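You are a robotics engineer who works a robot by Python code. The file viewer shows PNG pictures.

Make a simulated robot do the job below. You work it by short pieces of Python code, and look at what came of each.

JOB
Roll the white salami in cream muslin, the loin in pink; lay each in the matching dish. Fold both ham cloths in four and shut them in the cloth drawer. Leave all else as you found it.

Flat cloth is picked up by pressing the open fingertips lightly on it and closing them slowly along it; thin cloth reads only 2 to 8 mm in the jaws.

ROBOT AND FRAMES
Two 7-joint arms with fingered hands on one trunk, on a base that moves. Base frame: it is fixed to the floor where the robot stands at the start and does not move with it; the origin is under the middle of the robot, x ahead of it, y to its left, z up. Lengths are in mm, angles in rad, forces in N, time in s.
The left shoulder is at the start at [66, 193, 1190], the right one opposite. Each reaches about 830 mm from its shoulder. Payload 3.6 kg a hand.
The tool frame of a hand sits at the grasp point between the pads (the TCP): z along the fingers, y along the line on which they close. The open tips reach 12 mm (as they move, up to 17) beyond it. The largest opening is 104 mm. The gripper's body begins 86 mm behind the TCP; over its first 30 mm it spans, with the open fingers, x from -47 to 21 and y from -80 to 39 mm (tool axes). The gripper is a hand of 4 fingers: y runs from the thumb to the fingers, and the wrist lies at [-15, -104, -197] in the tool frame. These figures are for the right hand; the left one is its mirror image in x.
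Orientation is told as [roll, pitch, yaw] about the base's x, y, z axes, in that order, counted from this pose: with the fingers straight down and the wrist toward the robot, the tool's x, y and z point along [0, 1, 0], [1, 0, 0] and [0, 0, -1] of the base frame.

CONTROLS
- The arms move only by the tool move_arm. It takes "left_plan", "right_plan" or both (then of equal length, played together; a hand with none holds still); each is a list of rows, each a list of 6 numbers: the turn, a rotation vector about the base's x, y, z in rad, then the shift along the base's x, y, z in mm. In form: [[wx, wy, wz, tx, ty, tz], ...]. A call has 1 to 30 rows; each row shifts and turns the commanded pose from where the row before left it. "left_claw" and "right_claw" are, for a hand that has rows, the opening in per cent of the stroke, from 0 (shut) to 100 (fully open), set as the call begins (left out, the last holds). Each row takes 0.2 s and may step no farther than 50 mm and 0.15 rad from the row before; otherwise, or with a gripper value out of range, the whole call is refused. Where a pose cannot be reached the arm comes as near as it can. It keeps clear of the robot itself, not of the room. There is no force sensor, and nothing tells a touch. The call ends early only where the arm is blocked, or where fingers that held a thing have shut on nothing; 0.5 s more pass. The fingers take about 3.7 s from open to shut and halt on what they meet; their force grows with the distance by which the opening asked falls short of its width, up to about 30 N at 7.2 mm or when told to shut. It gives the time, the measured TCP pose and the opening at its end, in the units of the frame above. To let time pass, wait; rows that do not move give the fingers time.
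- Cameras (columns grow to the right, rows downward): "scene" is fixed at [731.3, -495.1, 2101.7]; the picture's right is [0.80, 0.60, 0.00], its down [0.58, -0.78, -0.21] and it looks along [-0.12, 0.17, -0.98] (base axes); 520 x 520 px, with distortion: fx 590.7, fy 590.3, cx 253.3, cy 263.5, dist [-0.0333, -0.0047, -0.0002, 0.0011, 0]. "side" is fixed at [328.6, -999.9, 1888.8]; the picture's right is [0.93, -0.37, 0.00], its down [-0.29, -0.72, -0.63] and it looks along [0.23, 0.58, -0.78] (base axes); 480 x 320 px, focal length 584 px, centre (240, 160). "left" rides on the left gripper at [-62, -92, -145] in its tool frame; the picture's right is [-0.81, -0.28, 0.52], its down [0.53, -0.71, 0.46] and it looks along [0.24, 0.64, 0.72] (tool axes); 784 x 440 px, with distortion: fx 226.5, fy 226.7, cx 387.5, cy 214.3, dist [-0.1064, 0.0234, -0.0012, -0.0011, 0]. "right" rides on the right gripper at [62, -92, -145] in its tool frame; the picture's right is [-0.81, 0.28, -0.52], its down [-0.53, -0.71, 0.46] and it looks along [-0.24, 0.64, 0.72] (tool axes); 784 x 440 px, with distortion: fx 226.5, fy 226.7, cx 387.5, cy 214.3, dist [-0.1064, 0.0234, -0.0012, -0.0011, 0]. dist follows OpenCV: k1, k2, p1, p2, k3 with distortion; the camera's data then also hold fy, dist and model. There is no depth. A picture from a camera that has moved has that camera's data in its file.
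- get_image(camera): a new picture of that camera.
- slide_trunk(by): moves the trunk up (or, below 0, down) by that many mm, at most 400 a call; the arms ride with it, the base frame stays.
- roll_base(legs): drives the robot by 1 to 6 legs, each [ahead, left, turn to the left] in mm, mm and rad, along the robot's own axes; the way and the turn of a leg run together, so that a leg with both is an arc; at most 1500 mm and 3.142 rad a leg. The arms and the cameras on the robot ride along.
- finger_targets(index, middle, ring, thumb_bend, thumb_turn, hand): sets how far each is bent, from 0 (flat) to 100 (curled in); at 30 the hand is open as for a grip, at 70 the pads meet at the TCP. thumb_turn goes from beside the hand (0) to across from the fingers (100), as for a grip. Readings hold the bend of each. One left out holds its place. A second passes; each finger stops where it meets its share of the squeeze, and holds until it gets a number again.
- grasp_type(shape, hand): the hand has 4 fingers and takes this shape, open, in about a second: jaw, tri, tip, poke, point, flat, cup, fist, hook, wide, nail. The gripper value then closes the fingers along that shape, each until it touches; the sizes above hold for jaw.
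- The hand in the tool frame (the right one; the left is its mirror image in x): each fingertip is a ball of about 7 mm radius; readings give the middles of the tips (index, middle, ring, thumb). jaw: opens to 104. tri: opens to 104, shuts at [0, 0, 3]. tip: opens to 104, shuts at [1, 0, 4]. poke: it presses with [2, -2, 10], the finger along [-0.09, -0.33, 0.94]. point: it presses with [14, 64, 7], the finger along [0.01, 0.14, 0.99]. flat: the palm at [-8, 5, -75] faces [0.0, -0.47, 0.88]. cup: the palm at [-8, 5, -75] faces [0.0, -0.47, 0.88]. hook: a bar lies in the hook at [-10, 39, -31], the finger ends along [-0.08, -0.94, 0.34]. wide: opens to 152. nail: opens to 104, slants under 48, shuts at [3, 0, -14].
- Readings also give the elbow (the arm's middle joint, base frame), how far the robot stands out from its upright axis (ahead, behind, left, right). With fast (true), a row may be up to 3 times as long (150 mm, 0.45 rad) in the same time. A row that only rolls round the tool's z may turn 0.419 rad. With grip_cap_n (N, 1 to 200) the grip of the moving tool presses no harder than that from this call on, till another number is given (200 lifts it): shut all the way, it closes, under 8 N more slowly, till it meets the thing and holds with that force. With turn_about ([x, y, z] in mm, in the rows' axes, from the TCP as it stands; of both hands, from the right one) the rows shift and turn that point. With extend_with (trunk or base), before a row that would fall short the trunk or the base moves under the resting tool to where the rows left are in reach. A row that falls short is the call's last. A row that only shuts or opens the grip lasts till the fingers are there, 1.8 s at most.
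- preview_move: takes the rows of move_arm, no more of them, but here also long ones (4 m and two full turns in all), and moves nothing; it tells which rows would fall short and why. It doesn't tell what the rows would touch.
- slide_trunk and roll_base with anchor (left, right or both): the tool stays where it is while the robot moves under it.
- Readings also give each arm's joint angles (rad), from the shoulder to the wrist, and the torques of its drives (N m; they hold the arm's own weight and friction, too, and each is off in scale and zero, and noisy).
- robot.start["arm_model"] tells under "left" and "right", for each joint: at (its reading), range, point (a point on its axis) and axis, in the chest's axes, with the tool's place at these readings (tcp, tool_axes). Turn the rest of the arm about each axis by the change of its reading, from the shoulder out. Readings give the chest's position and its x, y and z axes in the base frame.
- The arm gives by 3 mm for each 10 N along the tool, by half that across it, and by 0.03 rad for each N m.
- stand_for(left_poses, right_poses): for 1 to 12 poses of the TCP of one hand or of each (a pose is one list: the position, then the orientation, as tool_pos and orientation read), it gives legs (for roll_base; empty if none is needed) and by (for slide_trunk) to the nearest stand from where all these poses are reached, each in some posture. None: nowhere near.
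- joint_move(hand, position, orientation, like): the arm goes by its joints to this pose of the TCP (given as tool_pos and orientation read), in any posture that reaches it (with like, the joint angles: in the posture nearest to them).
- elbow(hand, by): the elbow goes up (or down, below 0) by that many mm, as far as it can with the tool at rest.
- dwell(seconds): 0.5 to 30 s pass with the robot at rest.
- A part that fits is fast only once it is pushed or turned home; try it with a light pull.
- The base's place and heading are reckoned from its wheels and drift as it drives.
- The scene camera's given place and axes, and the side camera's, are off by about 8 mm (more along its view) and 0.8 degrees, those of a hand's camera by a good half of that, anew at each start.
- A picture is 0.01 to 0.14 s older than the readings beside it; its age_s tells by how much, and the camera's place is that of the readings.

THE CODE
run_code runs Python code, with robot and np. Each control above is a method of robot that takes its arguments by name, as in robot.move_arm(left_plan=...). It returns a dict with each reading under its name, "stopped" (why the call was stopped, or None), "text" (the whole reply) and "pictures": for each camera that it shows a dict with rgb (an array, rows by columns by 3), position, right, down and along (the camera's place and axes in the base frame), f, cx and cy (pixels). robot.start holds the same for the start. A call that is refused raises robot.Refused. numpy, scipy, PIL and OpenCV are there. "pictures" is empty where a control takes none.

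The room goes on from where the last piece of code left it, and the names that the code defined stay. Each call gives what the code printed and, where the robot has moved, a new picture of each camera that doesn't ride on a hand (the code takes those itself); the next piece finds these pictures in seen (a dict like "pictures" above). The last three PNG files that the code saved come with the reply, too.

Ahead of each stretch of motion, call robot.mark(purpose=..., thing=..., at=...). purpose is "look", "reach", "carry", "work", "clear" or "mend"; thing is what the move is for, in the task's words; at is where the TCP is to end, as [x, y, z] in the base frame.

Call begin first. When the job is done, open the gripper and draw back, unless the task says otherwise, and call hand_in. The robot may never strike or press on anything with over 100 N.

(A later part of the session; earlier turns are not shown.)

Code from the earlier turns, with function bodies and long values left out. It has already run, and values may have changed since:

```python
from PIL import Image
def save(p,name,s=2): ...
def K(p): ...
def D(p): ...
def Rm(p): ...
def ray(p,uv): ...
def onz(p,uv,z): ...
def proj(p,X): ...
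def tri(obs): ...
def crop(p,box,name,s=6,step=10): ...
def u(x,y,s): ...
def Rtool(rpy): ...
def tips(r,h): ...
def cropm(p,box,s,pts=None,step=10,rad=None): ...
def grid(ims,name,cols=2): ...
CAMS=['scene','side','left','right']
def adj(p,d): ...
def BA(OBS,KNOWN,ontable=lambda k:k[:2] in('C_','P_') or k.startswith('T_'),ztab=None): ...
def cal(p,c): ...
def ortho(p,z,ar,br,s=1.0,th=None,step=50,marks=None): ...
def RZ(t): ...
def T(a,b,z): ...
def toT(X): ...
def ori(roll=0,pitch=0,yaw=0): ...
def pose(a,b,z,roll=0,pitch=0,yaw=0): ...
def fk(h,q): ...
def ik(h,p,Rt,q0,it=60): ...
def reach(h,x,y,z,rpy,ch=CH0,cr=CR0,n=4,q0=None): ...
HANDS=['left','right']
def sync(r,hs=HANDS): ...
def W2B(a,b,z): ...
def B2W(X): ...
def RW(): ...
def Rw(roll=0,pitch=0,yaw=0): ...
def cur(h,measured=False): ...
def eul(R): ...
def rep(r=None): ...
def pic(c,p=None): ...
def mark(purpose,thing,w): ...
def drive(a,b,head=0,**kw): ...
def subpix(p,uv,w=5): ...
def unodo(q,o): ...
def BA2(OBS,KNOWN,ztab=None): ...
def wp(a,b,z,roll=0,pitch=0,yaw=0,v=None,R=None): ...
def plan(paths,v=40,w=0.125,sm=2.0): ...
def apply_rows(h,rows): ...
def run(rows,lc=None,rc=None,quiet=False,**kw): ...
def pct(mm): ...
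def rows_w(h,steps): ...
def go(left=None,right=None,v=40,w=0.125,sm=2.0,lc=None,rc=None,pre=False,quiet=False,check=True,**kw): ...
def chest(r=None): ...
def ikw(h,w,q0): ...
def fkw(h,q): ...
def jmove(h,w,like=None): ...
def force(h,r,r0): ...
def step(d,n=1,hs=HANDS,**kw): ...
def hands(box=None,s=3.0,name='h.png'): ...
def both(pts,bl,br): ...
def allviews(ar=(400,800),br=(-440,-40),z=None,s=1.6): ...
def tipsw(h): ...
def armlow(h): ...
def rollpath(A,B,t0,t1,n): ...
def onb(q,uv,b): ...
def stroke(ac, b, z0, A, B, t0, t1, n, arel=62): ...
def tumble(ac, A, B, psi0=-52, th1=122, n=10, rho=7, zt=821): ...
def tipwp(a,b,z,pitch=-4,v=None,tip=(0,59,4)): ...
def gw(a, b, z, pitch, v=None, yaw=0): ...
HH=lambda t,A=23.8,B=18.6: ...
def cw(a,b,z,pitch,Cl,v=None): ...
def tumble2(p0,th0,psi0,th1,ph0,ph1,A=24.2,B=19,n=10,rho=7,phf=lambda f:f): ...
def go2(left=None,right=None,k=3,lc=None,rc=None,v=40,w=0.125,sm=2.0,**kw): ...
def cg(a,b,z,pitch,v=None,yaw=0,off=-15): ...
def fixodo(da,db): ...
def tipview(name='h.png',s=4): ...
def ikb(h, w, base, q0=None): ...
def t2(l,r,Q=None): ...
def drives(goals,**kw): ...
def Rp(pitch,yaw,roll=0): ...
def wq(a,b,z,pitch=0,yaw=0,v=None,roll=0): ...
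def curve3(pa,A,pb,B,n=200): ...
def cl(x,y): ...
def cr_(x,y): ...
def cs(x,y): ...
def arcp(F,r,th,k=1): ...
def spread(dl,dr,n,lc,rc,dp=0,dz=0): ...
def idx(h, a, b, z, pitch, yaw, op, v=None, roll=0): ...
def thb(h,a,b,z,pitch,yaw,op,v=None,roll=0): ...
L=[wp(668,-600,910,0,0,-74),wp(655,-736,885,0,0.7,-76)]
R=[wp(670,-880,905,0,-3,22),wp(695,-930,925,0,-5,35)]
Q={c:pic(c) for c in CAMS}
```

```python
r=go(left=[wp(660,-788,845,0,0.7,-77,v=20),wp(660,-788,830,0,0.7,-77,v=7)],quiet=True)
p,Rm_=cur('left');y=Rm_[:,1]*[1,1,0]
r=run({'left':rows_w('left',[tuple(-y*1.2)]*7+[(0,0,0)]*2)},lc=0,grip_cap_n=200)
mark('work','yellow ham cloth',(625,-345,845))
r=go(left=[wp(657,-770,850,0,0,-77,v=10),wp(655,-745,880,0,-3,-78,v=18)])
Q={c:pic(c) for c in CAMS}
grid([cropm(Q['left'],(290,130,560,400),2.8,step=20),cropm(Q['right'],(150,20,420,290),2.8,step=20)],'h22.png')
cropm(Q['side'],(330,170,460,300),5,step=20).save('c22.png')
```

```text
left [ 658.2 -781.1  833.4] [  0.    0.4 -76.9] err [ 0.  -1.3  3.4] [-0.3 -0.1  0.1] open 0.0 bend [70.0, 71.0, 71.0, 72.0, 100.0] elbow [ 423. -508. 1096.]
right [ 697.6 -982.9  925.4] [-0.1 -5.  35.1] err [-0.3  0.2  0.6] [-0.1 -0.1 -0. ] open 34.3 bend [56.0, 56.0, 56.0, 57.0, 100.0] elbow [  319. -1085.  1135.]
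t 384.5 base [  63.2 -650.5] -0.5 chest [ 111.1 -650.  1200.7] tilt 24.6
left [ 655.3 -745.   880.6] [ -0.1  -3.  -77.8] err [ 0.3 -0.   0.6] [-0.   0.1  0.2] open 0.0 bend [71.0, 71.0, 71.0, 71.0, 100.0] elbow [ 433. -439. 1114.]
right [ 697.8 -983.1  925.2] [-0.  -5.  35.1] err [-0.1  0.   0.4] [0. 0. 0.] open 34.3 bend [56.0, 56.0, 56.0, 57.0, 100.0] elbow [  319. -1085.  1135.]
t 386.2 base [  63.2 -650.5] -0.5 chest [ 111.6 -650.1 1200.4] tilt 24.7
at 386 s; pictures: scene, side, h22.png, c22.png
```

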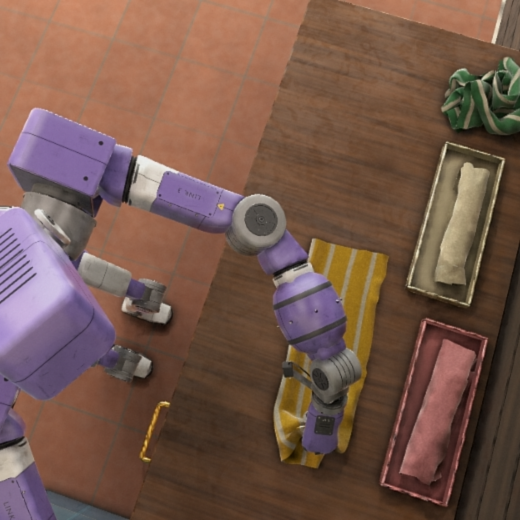

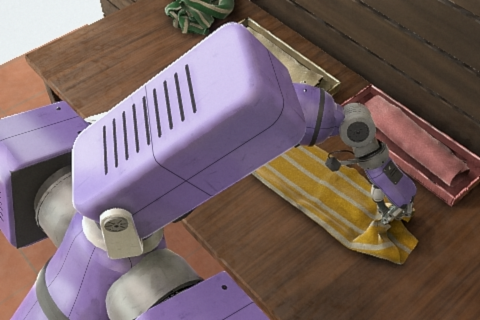

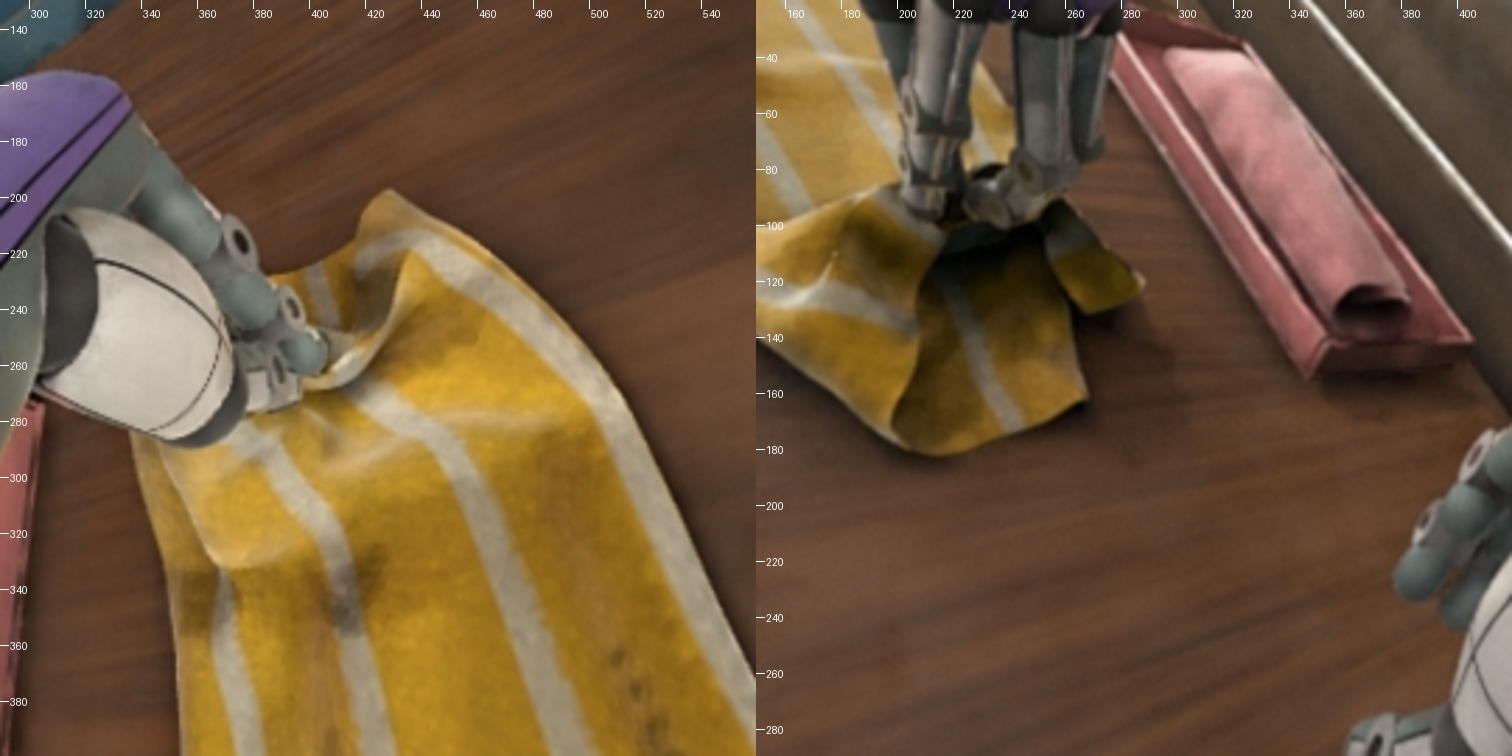

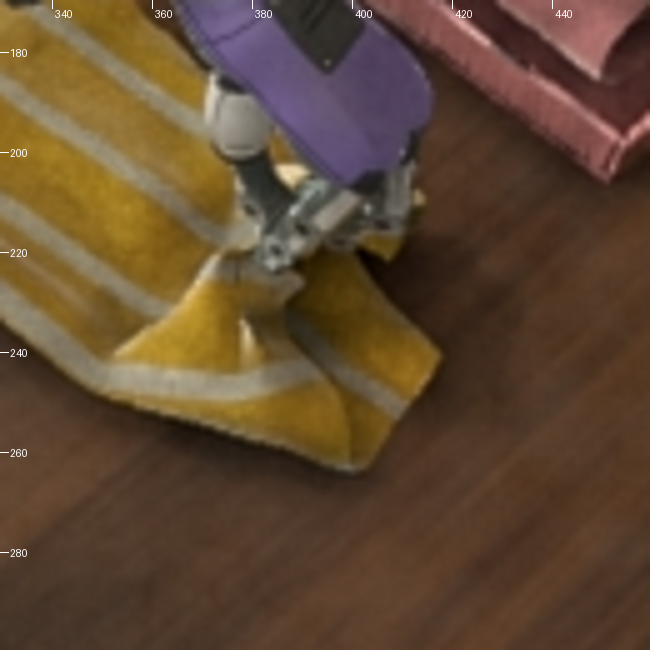

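```python
mark('mend','yellow ham cloth',(661,-793,830))
r=go(left=[wp(655,-762,853,0,0,-77,v=16),wp(654,-772,838,0,0.7,-77,v=10)],quiet=True)
p,Rm_=cur('left');y=Rm_[:,1]*[1,1,0]
r=run({'left':rows_w('left',[tuple(y*2.7+[0,0,0.3])]*8)},lc=41)
Q={c:pic(c) for c in CAMS}
print(tipsw('left').round())
grid([cropm(Q['left'],(290,130,560,400),2.8,step=20),cropm(Q['right'],(150,20,420,290),2.8,step=20)],'h23.png')
grid([ortho(Q[c],824,(560,800),(-900,-660),2.5,step=25,marks=tipsw('left')) for c in ['left','right']],'a23.png',cols=2)
```

```text
left [ 658.5 -793.4  840.8] [ -0.1   0.5 -76.9] err [-0.4 -0.4  0.4] [-0.2  0.1  0.1] open 41.9 bend [53.0, 53.0, 54.0, 54.0, 100.0] elbow [ 423. -522. 1101.]
right [ 697.9 -983.2  925.1] [-0.  -5.  35.1] err [-0.  -0.1  0.3] [0. 0. 0.] open 34.3 bend [56.0, 56.0, 56.0, 57.0, 100.0] elbow [  319. -1085.  1135.]
t 389.7 base [  63.2 -650.5] -0.5 chest [ 111.6 -650.4 1200.4] tilt 24.7
[[ 659. -821.  837.]
 [ 675. -820.  836.]
 [ 693. -816.  840.]
 [ 651. -765.  838.]]
at 390 s; pictures: scene, side, h23.png, a23.png
```

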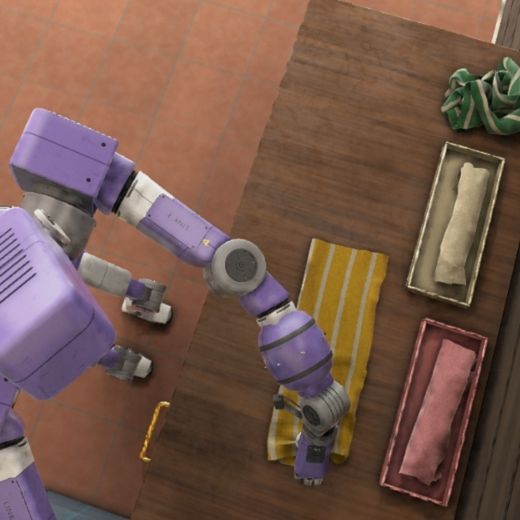

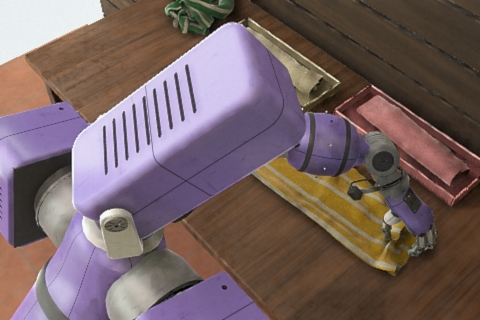

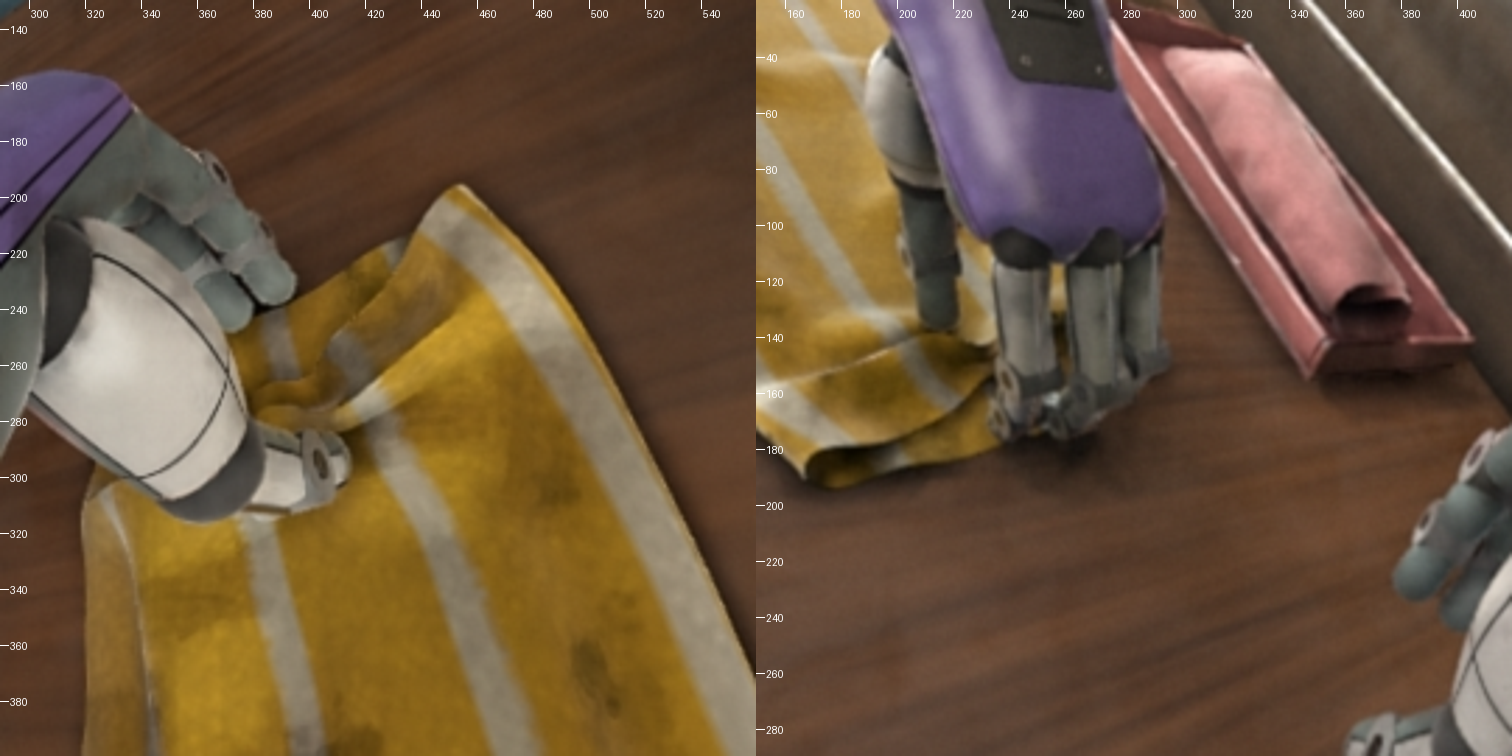

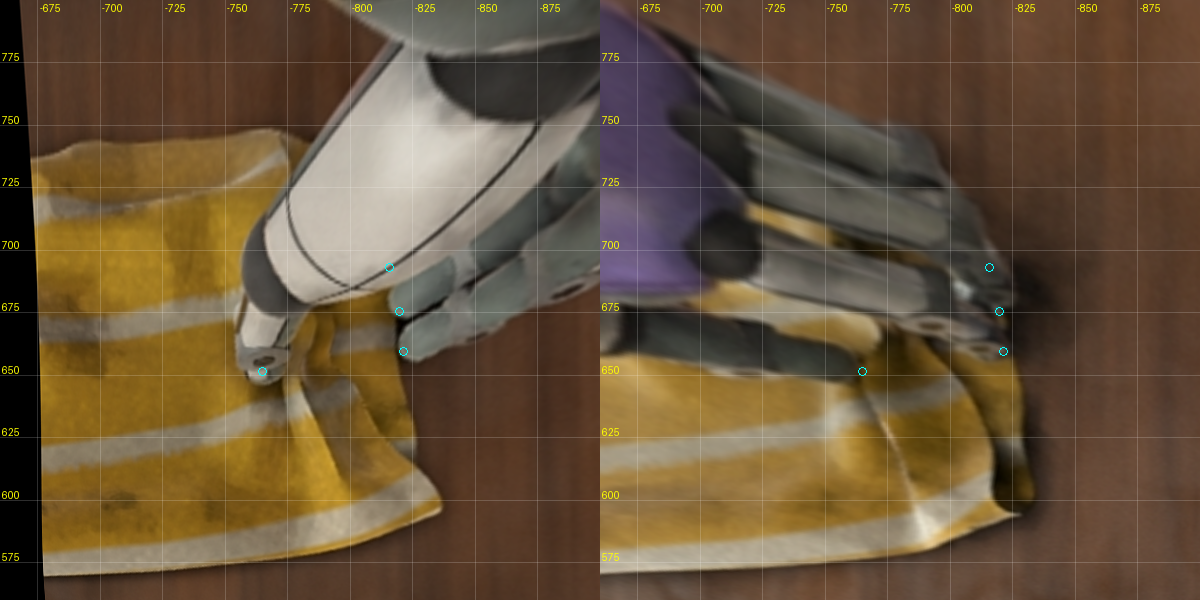

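```python
r=go(left=[wp(657,-785,838,0,0.7,-78,v=6),wp(657,-785,829.5,0,0.7,-78,v=5)],lc=35,quiet=True)
print(tipsw('left').round())
p,Rm_=cur('left');y=Rm_[:,1]*[1,1,0]
r=run({'left':rows_w('left',[tuple(-y*1.6)]*8+[(0,0,0)]*2)},lc=0,grip_cap_n=200)
mark('work','yellow ham cloth',(625,-345,845))
r=go(left=[wp(655,-765,850,0,0,-78,v=10),wp(654,-748,875,0,-3,-78,v=18)])
Q={c:pic(c) for c in CAMS}
grid([cropm(Q['left'],(290,130,560,400),2.8,step=20),cropm(Q['right'],(150,20,420,290),2.8,step=20)],'h24.png')
cropm(Q['side'],(330,170,460,300),5,step=20).save('c24.png')
```

```text
[[ 656. -812.  828.]
 [ 674. -807.  829.]
 [ 690. -805.  833.]
 [ 651. -761.  830.]]
left [ 654.5 -773.9  833.7] [  0.1   0.3 -77.8] err [ 0.1 -1.4  4.2] [-0.4 -0.2  0.2] open 0.0 bend [67.0, 70.0, 71.0, 70.0, 100.0] elbow [ 425. -495. 1094.]
right [ 697.5 -983.1  925.4] [-0.  -5.  35.1] err [-0.4  0.   0.6] [0. 0. 0.] open 34.3 bend [56.0, 56.0, 56.0, 57.0, 100.0] elbow [  319. -1085.  1135.]
t 394.0 base [  63.2 -650.5] -0.5 chest [ 111.2 -650.2 1200.5] tilt 24.6
left [ 653.7 -748.1  875.5] [  0.2  -2.8 -77.9] err [-0.3 -0.1  0.5] [ 0.2 -0.1  0.1] open 0.0 bend [67.0, 70.0, 71.0, 70.0, 100.0] elbow [ 431. -441. 1111.]
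right [ 697.8 -983.1  925.1] [-0.  -5.  35.1] err [-0.1  0.   0.3] [0. 0. 0.] open 34.3 bend [56.0, 56.0, 56.0, 57.0, 100.0] elbow [  319. -1085.  1135.]
t 395.7 base [  63.2 -650.5] -0.5 chest [ 111.5 -650.2 1201.3] tilt 24.6
at 396 s; pictures: scene, side, h24.png, c24.png
```

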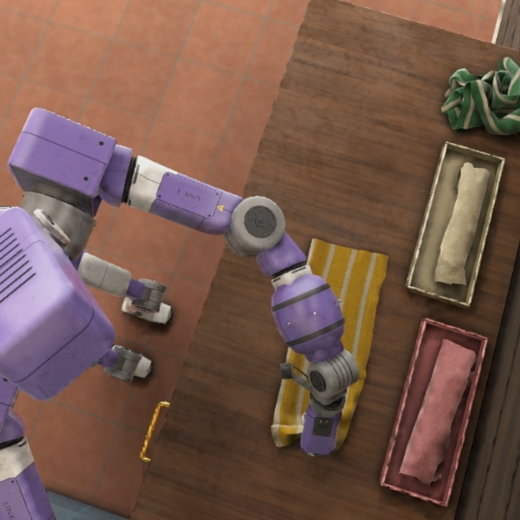

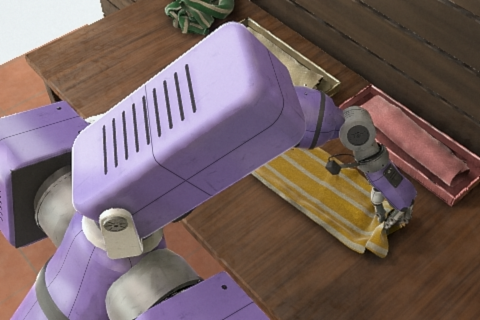

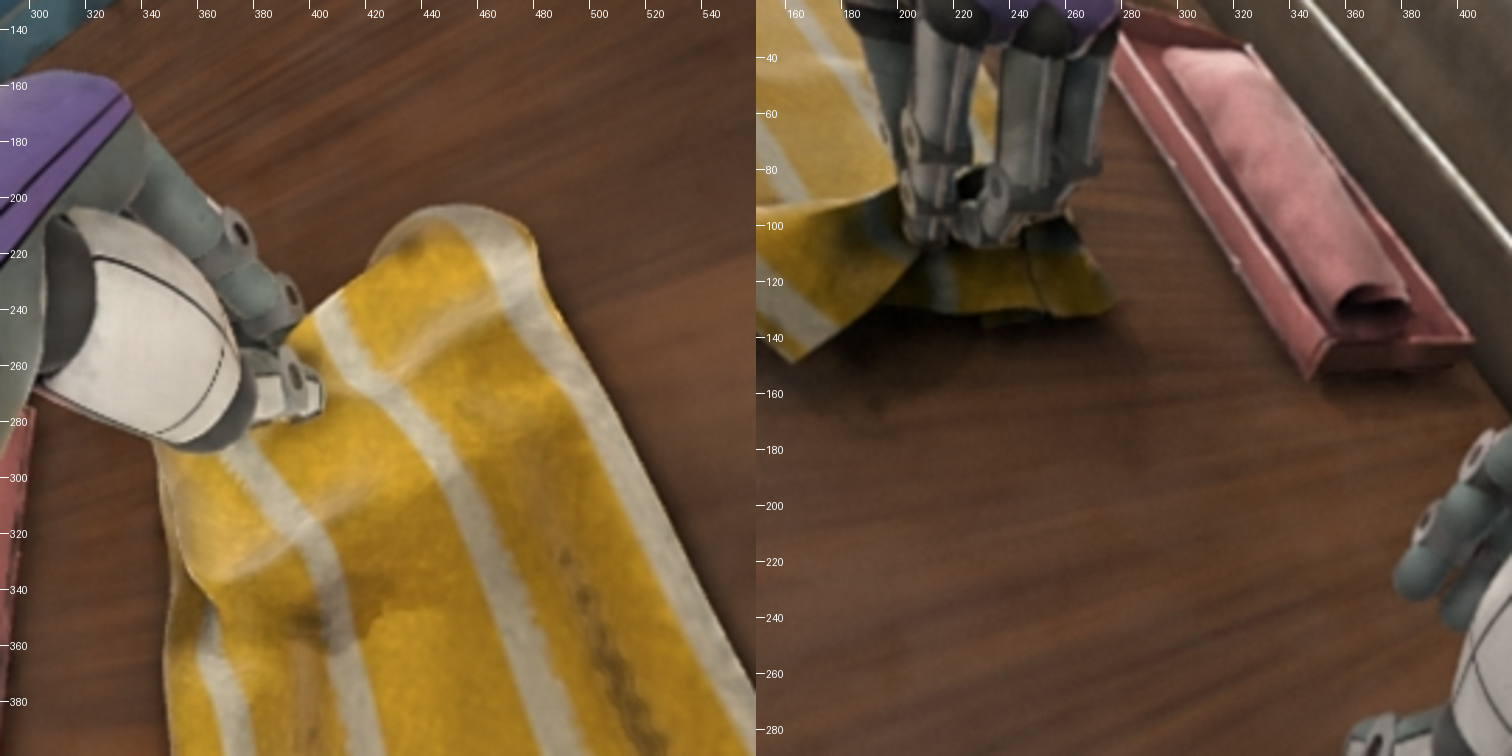

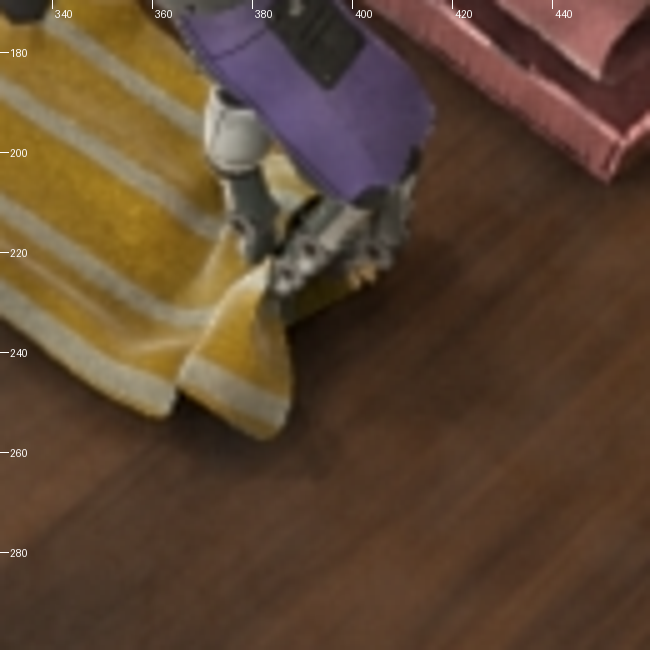

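```python
L=[wp(646,-680,950,0,-12,-80),wp(638,-605,1020,0,-24,-83),wp(633,-560,1020,0,-30,-85),wp(627,-490,960,0,-36,-86)]
r=go(left=L,v=25)
Q={c:pic(c) for c in CAMS}
grid([Image.fromarray(Q[c]['rgb']).resize((1176,660),Image.LANCZOS) for c in HANDS],'h25.png',cols=1)
grid([ortho(Q[c],826,(480,800),(-700,-280),2) for c in ['scene','side']],'a25.png',cols=2)
```

```text
left [ 626.3 -489.9  959.5] [  0.1 -35.7 -85.9] err [-0.7  0.1 -0.5] [ 0.3 -0.1  0.2] open 0.0 bend [66.0, 70.0, 71.0, 70.0, 100.0] elbow [ 340. -254. 1080.]
right [ 697.9 -983.1  925.2] [-0.  -5.  35.1] err [0.  0.  0.4] [0. 0. 0.] open 34.3 bend [56.0, 56.0, 56.0, 57.0, 100.0] elbow [  319. -1085.  1135.]
t 399.3 base [  63.2 -650.5] -0.5 chest [ 111.6 -650.1 1200.8] tilt 24.6
at 400 s; pictures: scene, side, h25.png, a25.png
```

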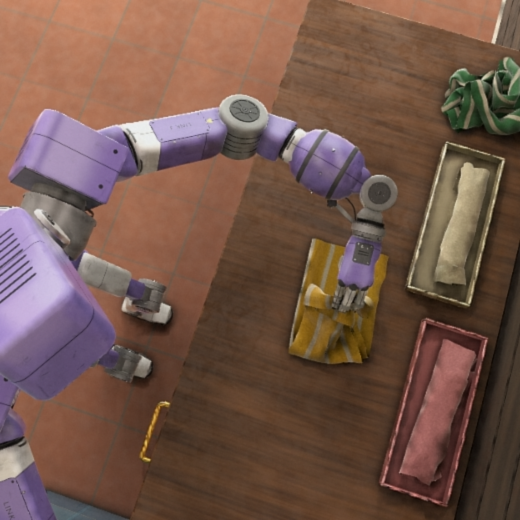

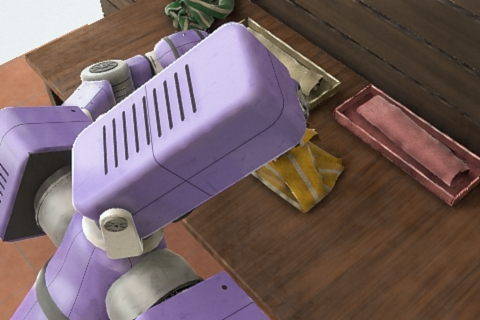

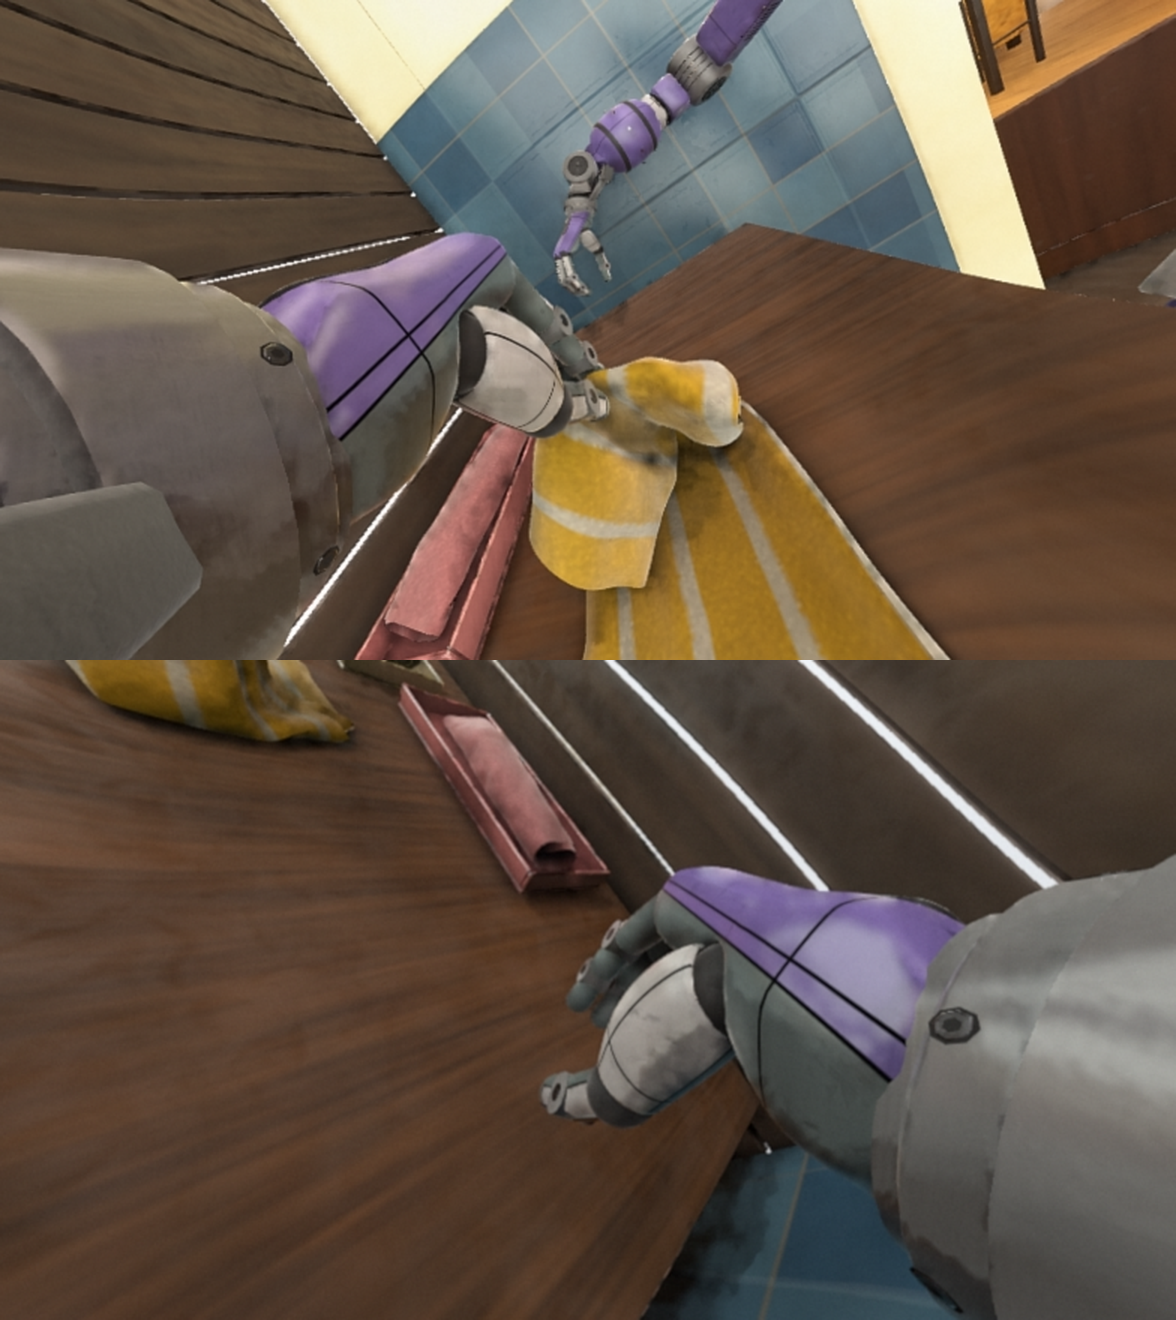

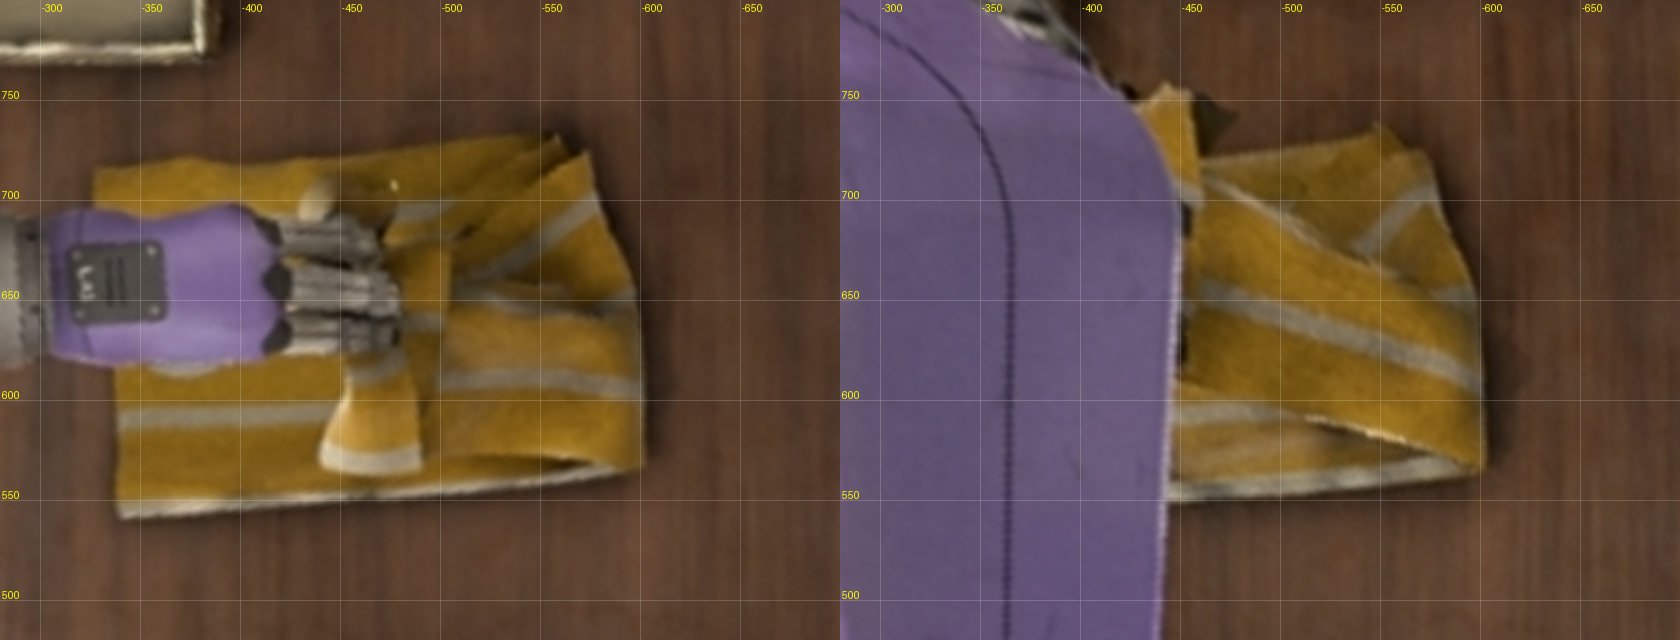

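```python
P5=Q
grid([cropm(Q['left'],(330,220,520,420),4.5,step=20),cropm(Q['side'],(250,115,355,220),8,step=10)],'h26.png')
grid([cropm(Q['scene'],(280,260,400,375),7,step=10),cropm(Q['right'],(30,0,260,70),3.6,step=20)],'c26.png')
```

```text
at 400 s; pictures: h26.png, c26.png
```

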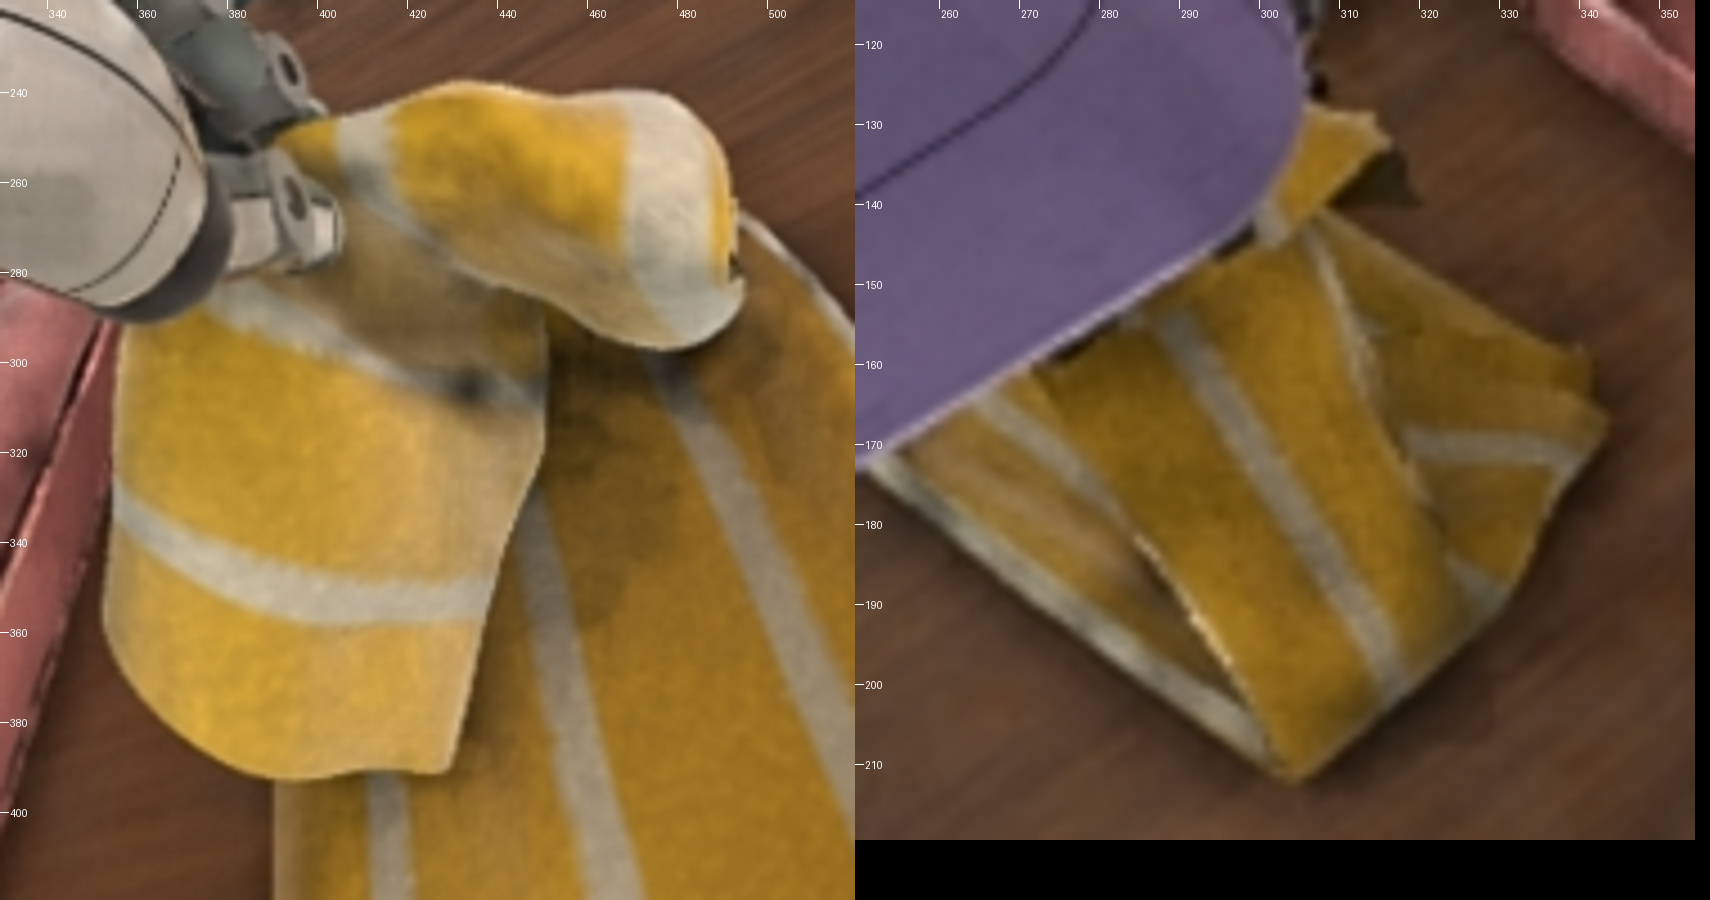

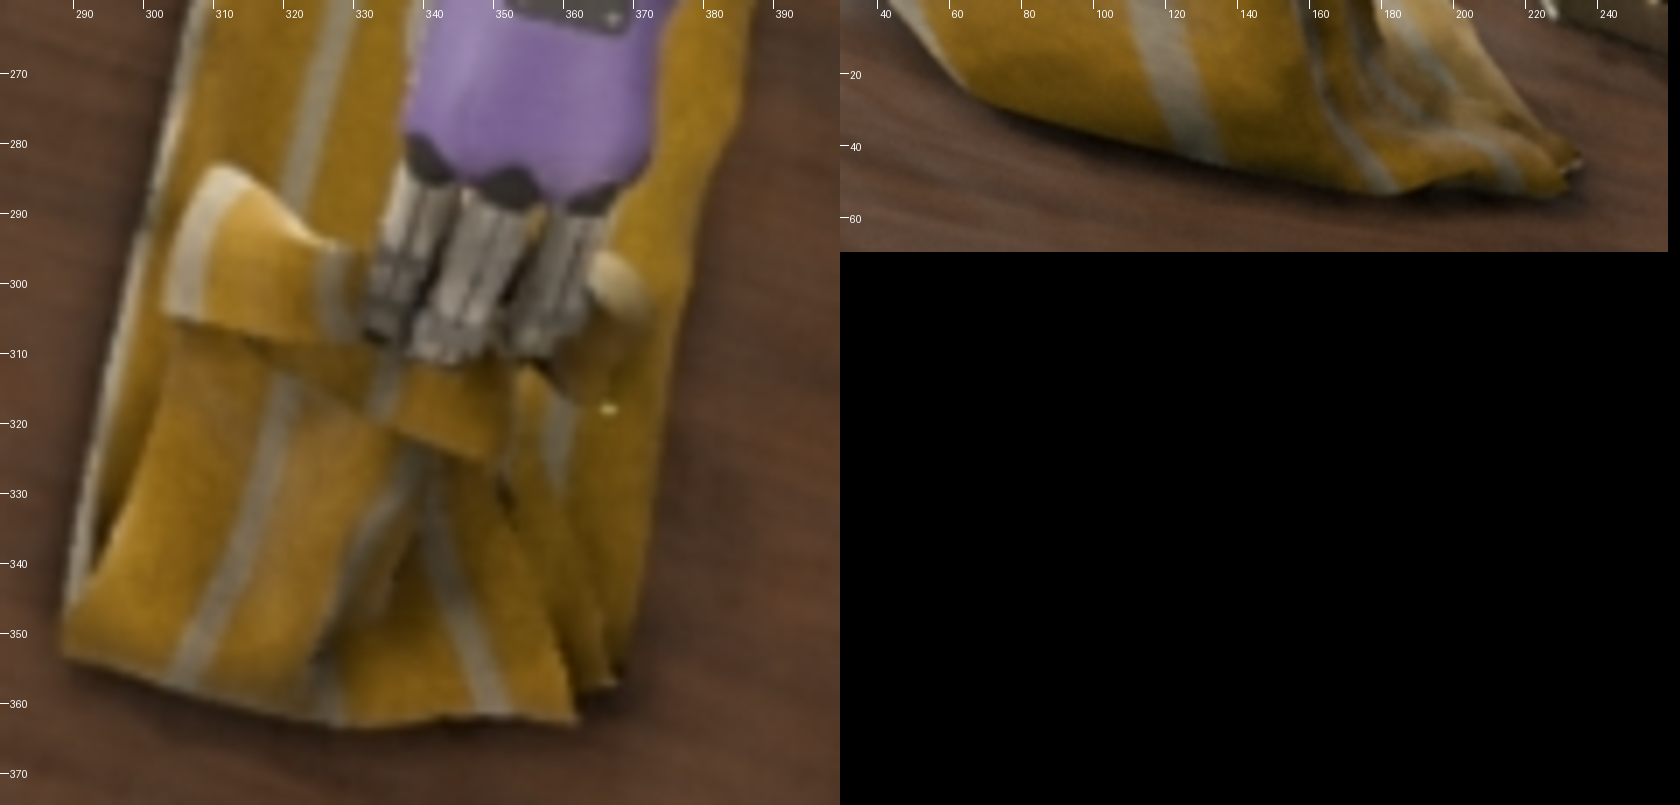

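```python
for n,v in [('TR',[('scene',(366,317.5)),('side',(319.3,139.8))]),('crest far',[('scene',(369,301)),('left',(392,391))]),('crest far2',[('scene',(364,296)),('left',(429,391))]),('near crest',[('scene',(310,283.5)),('left',(480,297))]),('outer end',[('scene',(350,324.5)),('side',(302,145))]),('fold near',[('scene',(289,352)),('side',(304.5,211.5))]),('fold far',[('scene',(361.5,362)),('side',(343,167))]),('fold far2',[('scene',(367,357)),('side',(340,158))])]:
    x=tri([(Q[c],uv) for c,uv in v]);print(n,toT(x[0]).round(),x[1])
print(tipsw('left').round())
```

```text
TR [ 705. -493.  872.] [9.5, 9.5]
crest far [ 693. -450.  862.] [6.1, 6.1]
crest far2 [ 671. -445.  852.] [16.2, 16.2]
near crest [ 571. -459.  915.] [6.4, 6.4]
outer end [ 664. -503.  885.] [10.5, 10.5]
fold near [ 568. -600.  825.] [0.1, 0.1]
fold far [ 723. -572.  827.] [0.7, 0.7]
fold far2 [ 728. -558.  842.] [2.7, 2.7]
[[ 619. -498.  959.]
 [ 636. -498.  961.]
 [ 655. -491.  960.]
 [ 625. -486.  952.]]
at 400 s; pictures: none, as the robot has not moved
```

```python
L=[wp(624,-440,925,0,-38,-86),wp(618,-392,880,0,-40,-86)]
r=go(left=L,v=14)
Q={c:pic(c) for c in CAMS}
grid([cropm(Q['left'],(300,190,620,440),3.2,step=20),ortho(Q['scene'],826,(480,800),(-640,-280),2.4)],'h27.png')
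```

```text
left [ 617.1 -391.9  879.6] [  0.1 -39.7 -85.9] err [-0.9  0.1 -0.4] [ 0.3 -0.1  0.2] open 0.0 bend [66.0, 70.0, 71.0, 70.0, 100.0] elbow [ 382. -316. 1074.]
right [ 697.7 -983.1  925. ] [-0.  -5.  35.1] err [-0.2  0.1  0.2] [0. 0. 0.] open 34.3 bend [56.0, 56.0, 56.0, 57.0, 100.0] elbow [  319. -1085.  1135.]
t 403.1 base [  63.2 -650.5] -0.5 chest [ 111.3 -650.  1201.2] tilt 24.6
at 403 s; pictures: scene, side
```

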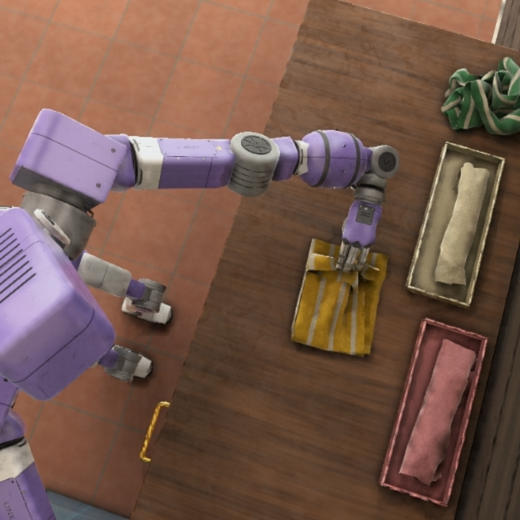

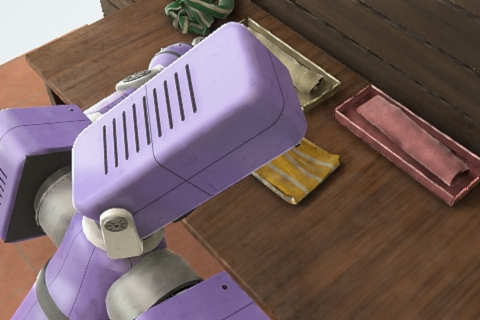

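```python
grid([cropm(Q['left'],(330,190,600,440),3.2,step=20),ortho(Q['scene'],826,(480,800),(-640,-280),2.4)],'h28.png')
```

```text
at 403 s; pictures: h28.png
```

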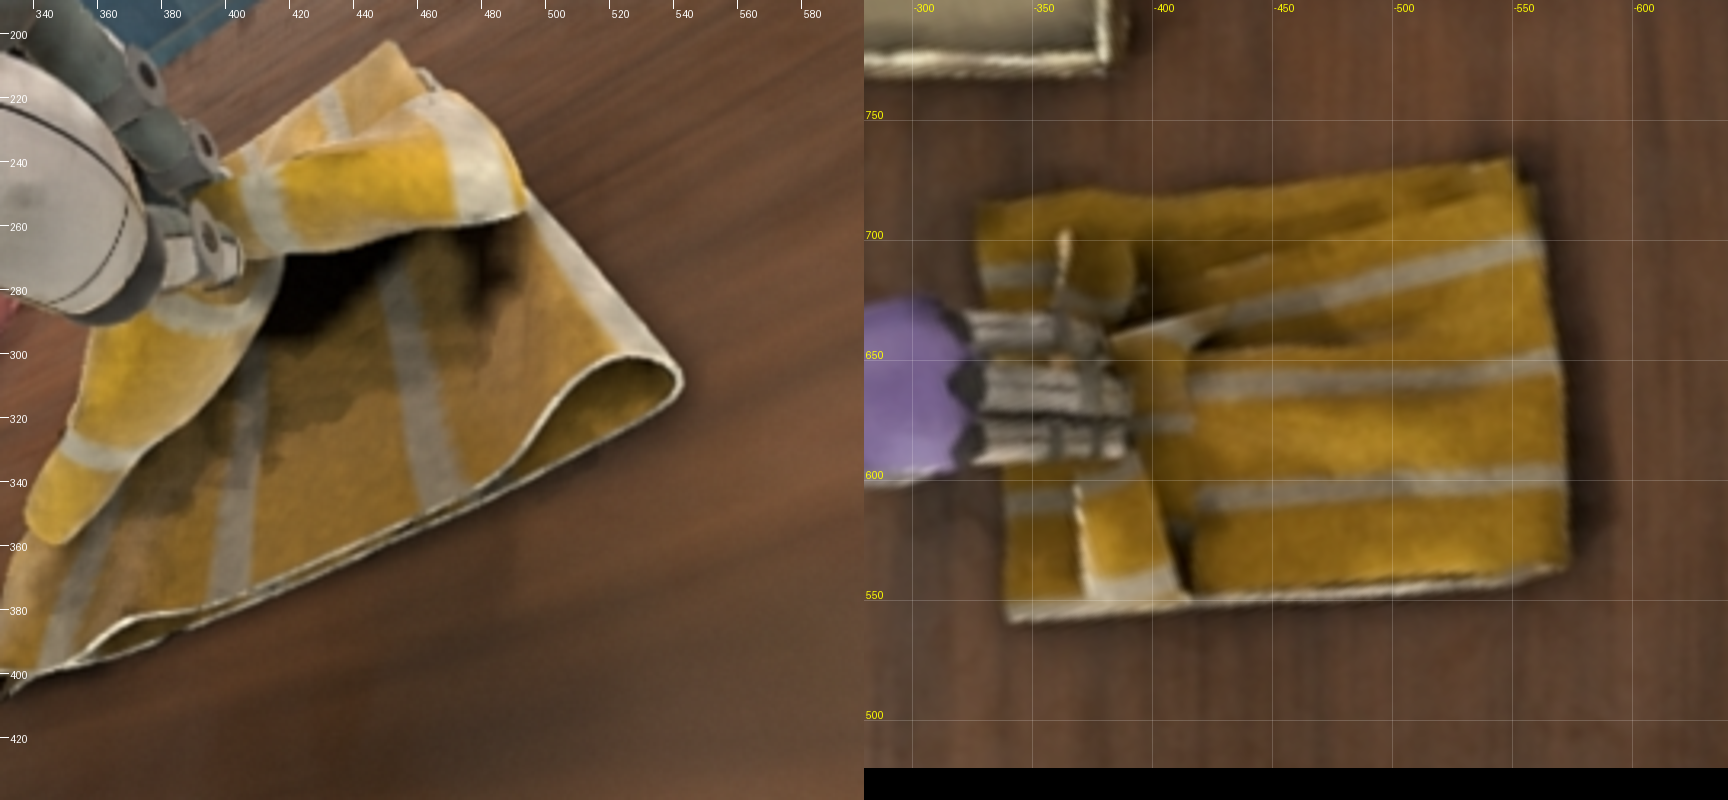

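```python
L=[wp(616,-390,875,0,-38,-86),wp(615,-386,860,0,-30,-86),wp(615,-384,846,0,-22,-86,v=8)]
R=[wp(660,-720,915,0,0,50),wp(630,-535,875,0,0,62),wp(630,-528,848,0,0,62,v=14)]
r=go(left=L,right=R,v=42,quiet=True)
r=go(right=[wp(630,-528,835,0,0,62,v=6)],quiet=True)
p,Rm_=cur('left');y=Rm_[:,1]
r=run({'left':rows_w('left',[tuple(y*2.2)]*7)},lc=35)
Q={c:pic(c) for c in CAMS}
print(tipsw('left').round())
grid([cropm(Q['left'],(330,150,600,420),3,step=20),cropm(Q['right'],(200,90,470,360),3,step=20)],'h29.png')
ortho(Q['scene'],826,(480,800),(-640,-280),2.4).save('a29.png')
```

```text
left [ 615.7 -398.   851.4] [  0.2 -21.9 -86. ] err [-0.3  0.2 -0.4] [ 0.1 -0.2  0.1] open 36.2 bend [56.0, 56.0, 56.0, 56.0, 100.0] elbow [ 338. -265. 1060.]
right [ 629.7 -528.   835.5] [-0.2  0.1 61.9] err [-0.3 -0.   0.5] [-0.2 -0.1 -0.1] open 37.5 bend [56.0, 56.0, 56.0, 55.0, 100.0] elbow [ 424. -856. 1085.]
t 409.9 base [  63.2 -650.5] -0.5 chest [ 111.5 -650.2 1200.8] tilt 24.6
[[ 611. -423.  857.]
 [ 628. -422.  858.]
 [ 646. -420.  861.]
 [ 614. -374.  838.]]
at 410 s; pictures: scene, side, h29.png, a29.png
```

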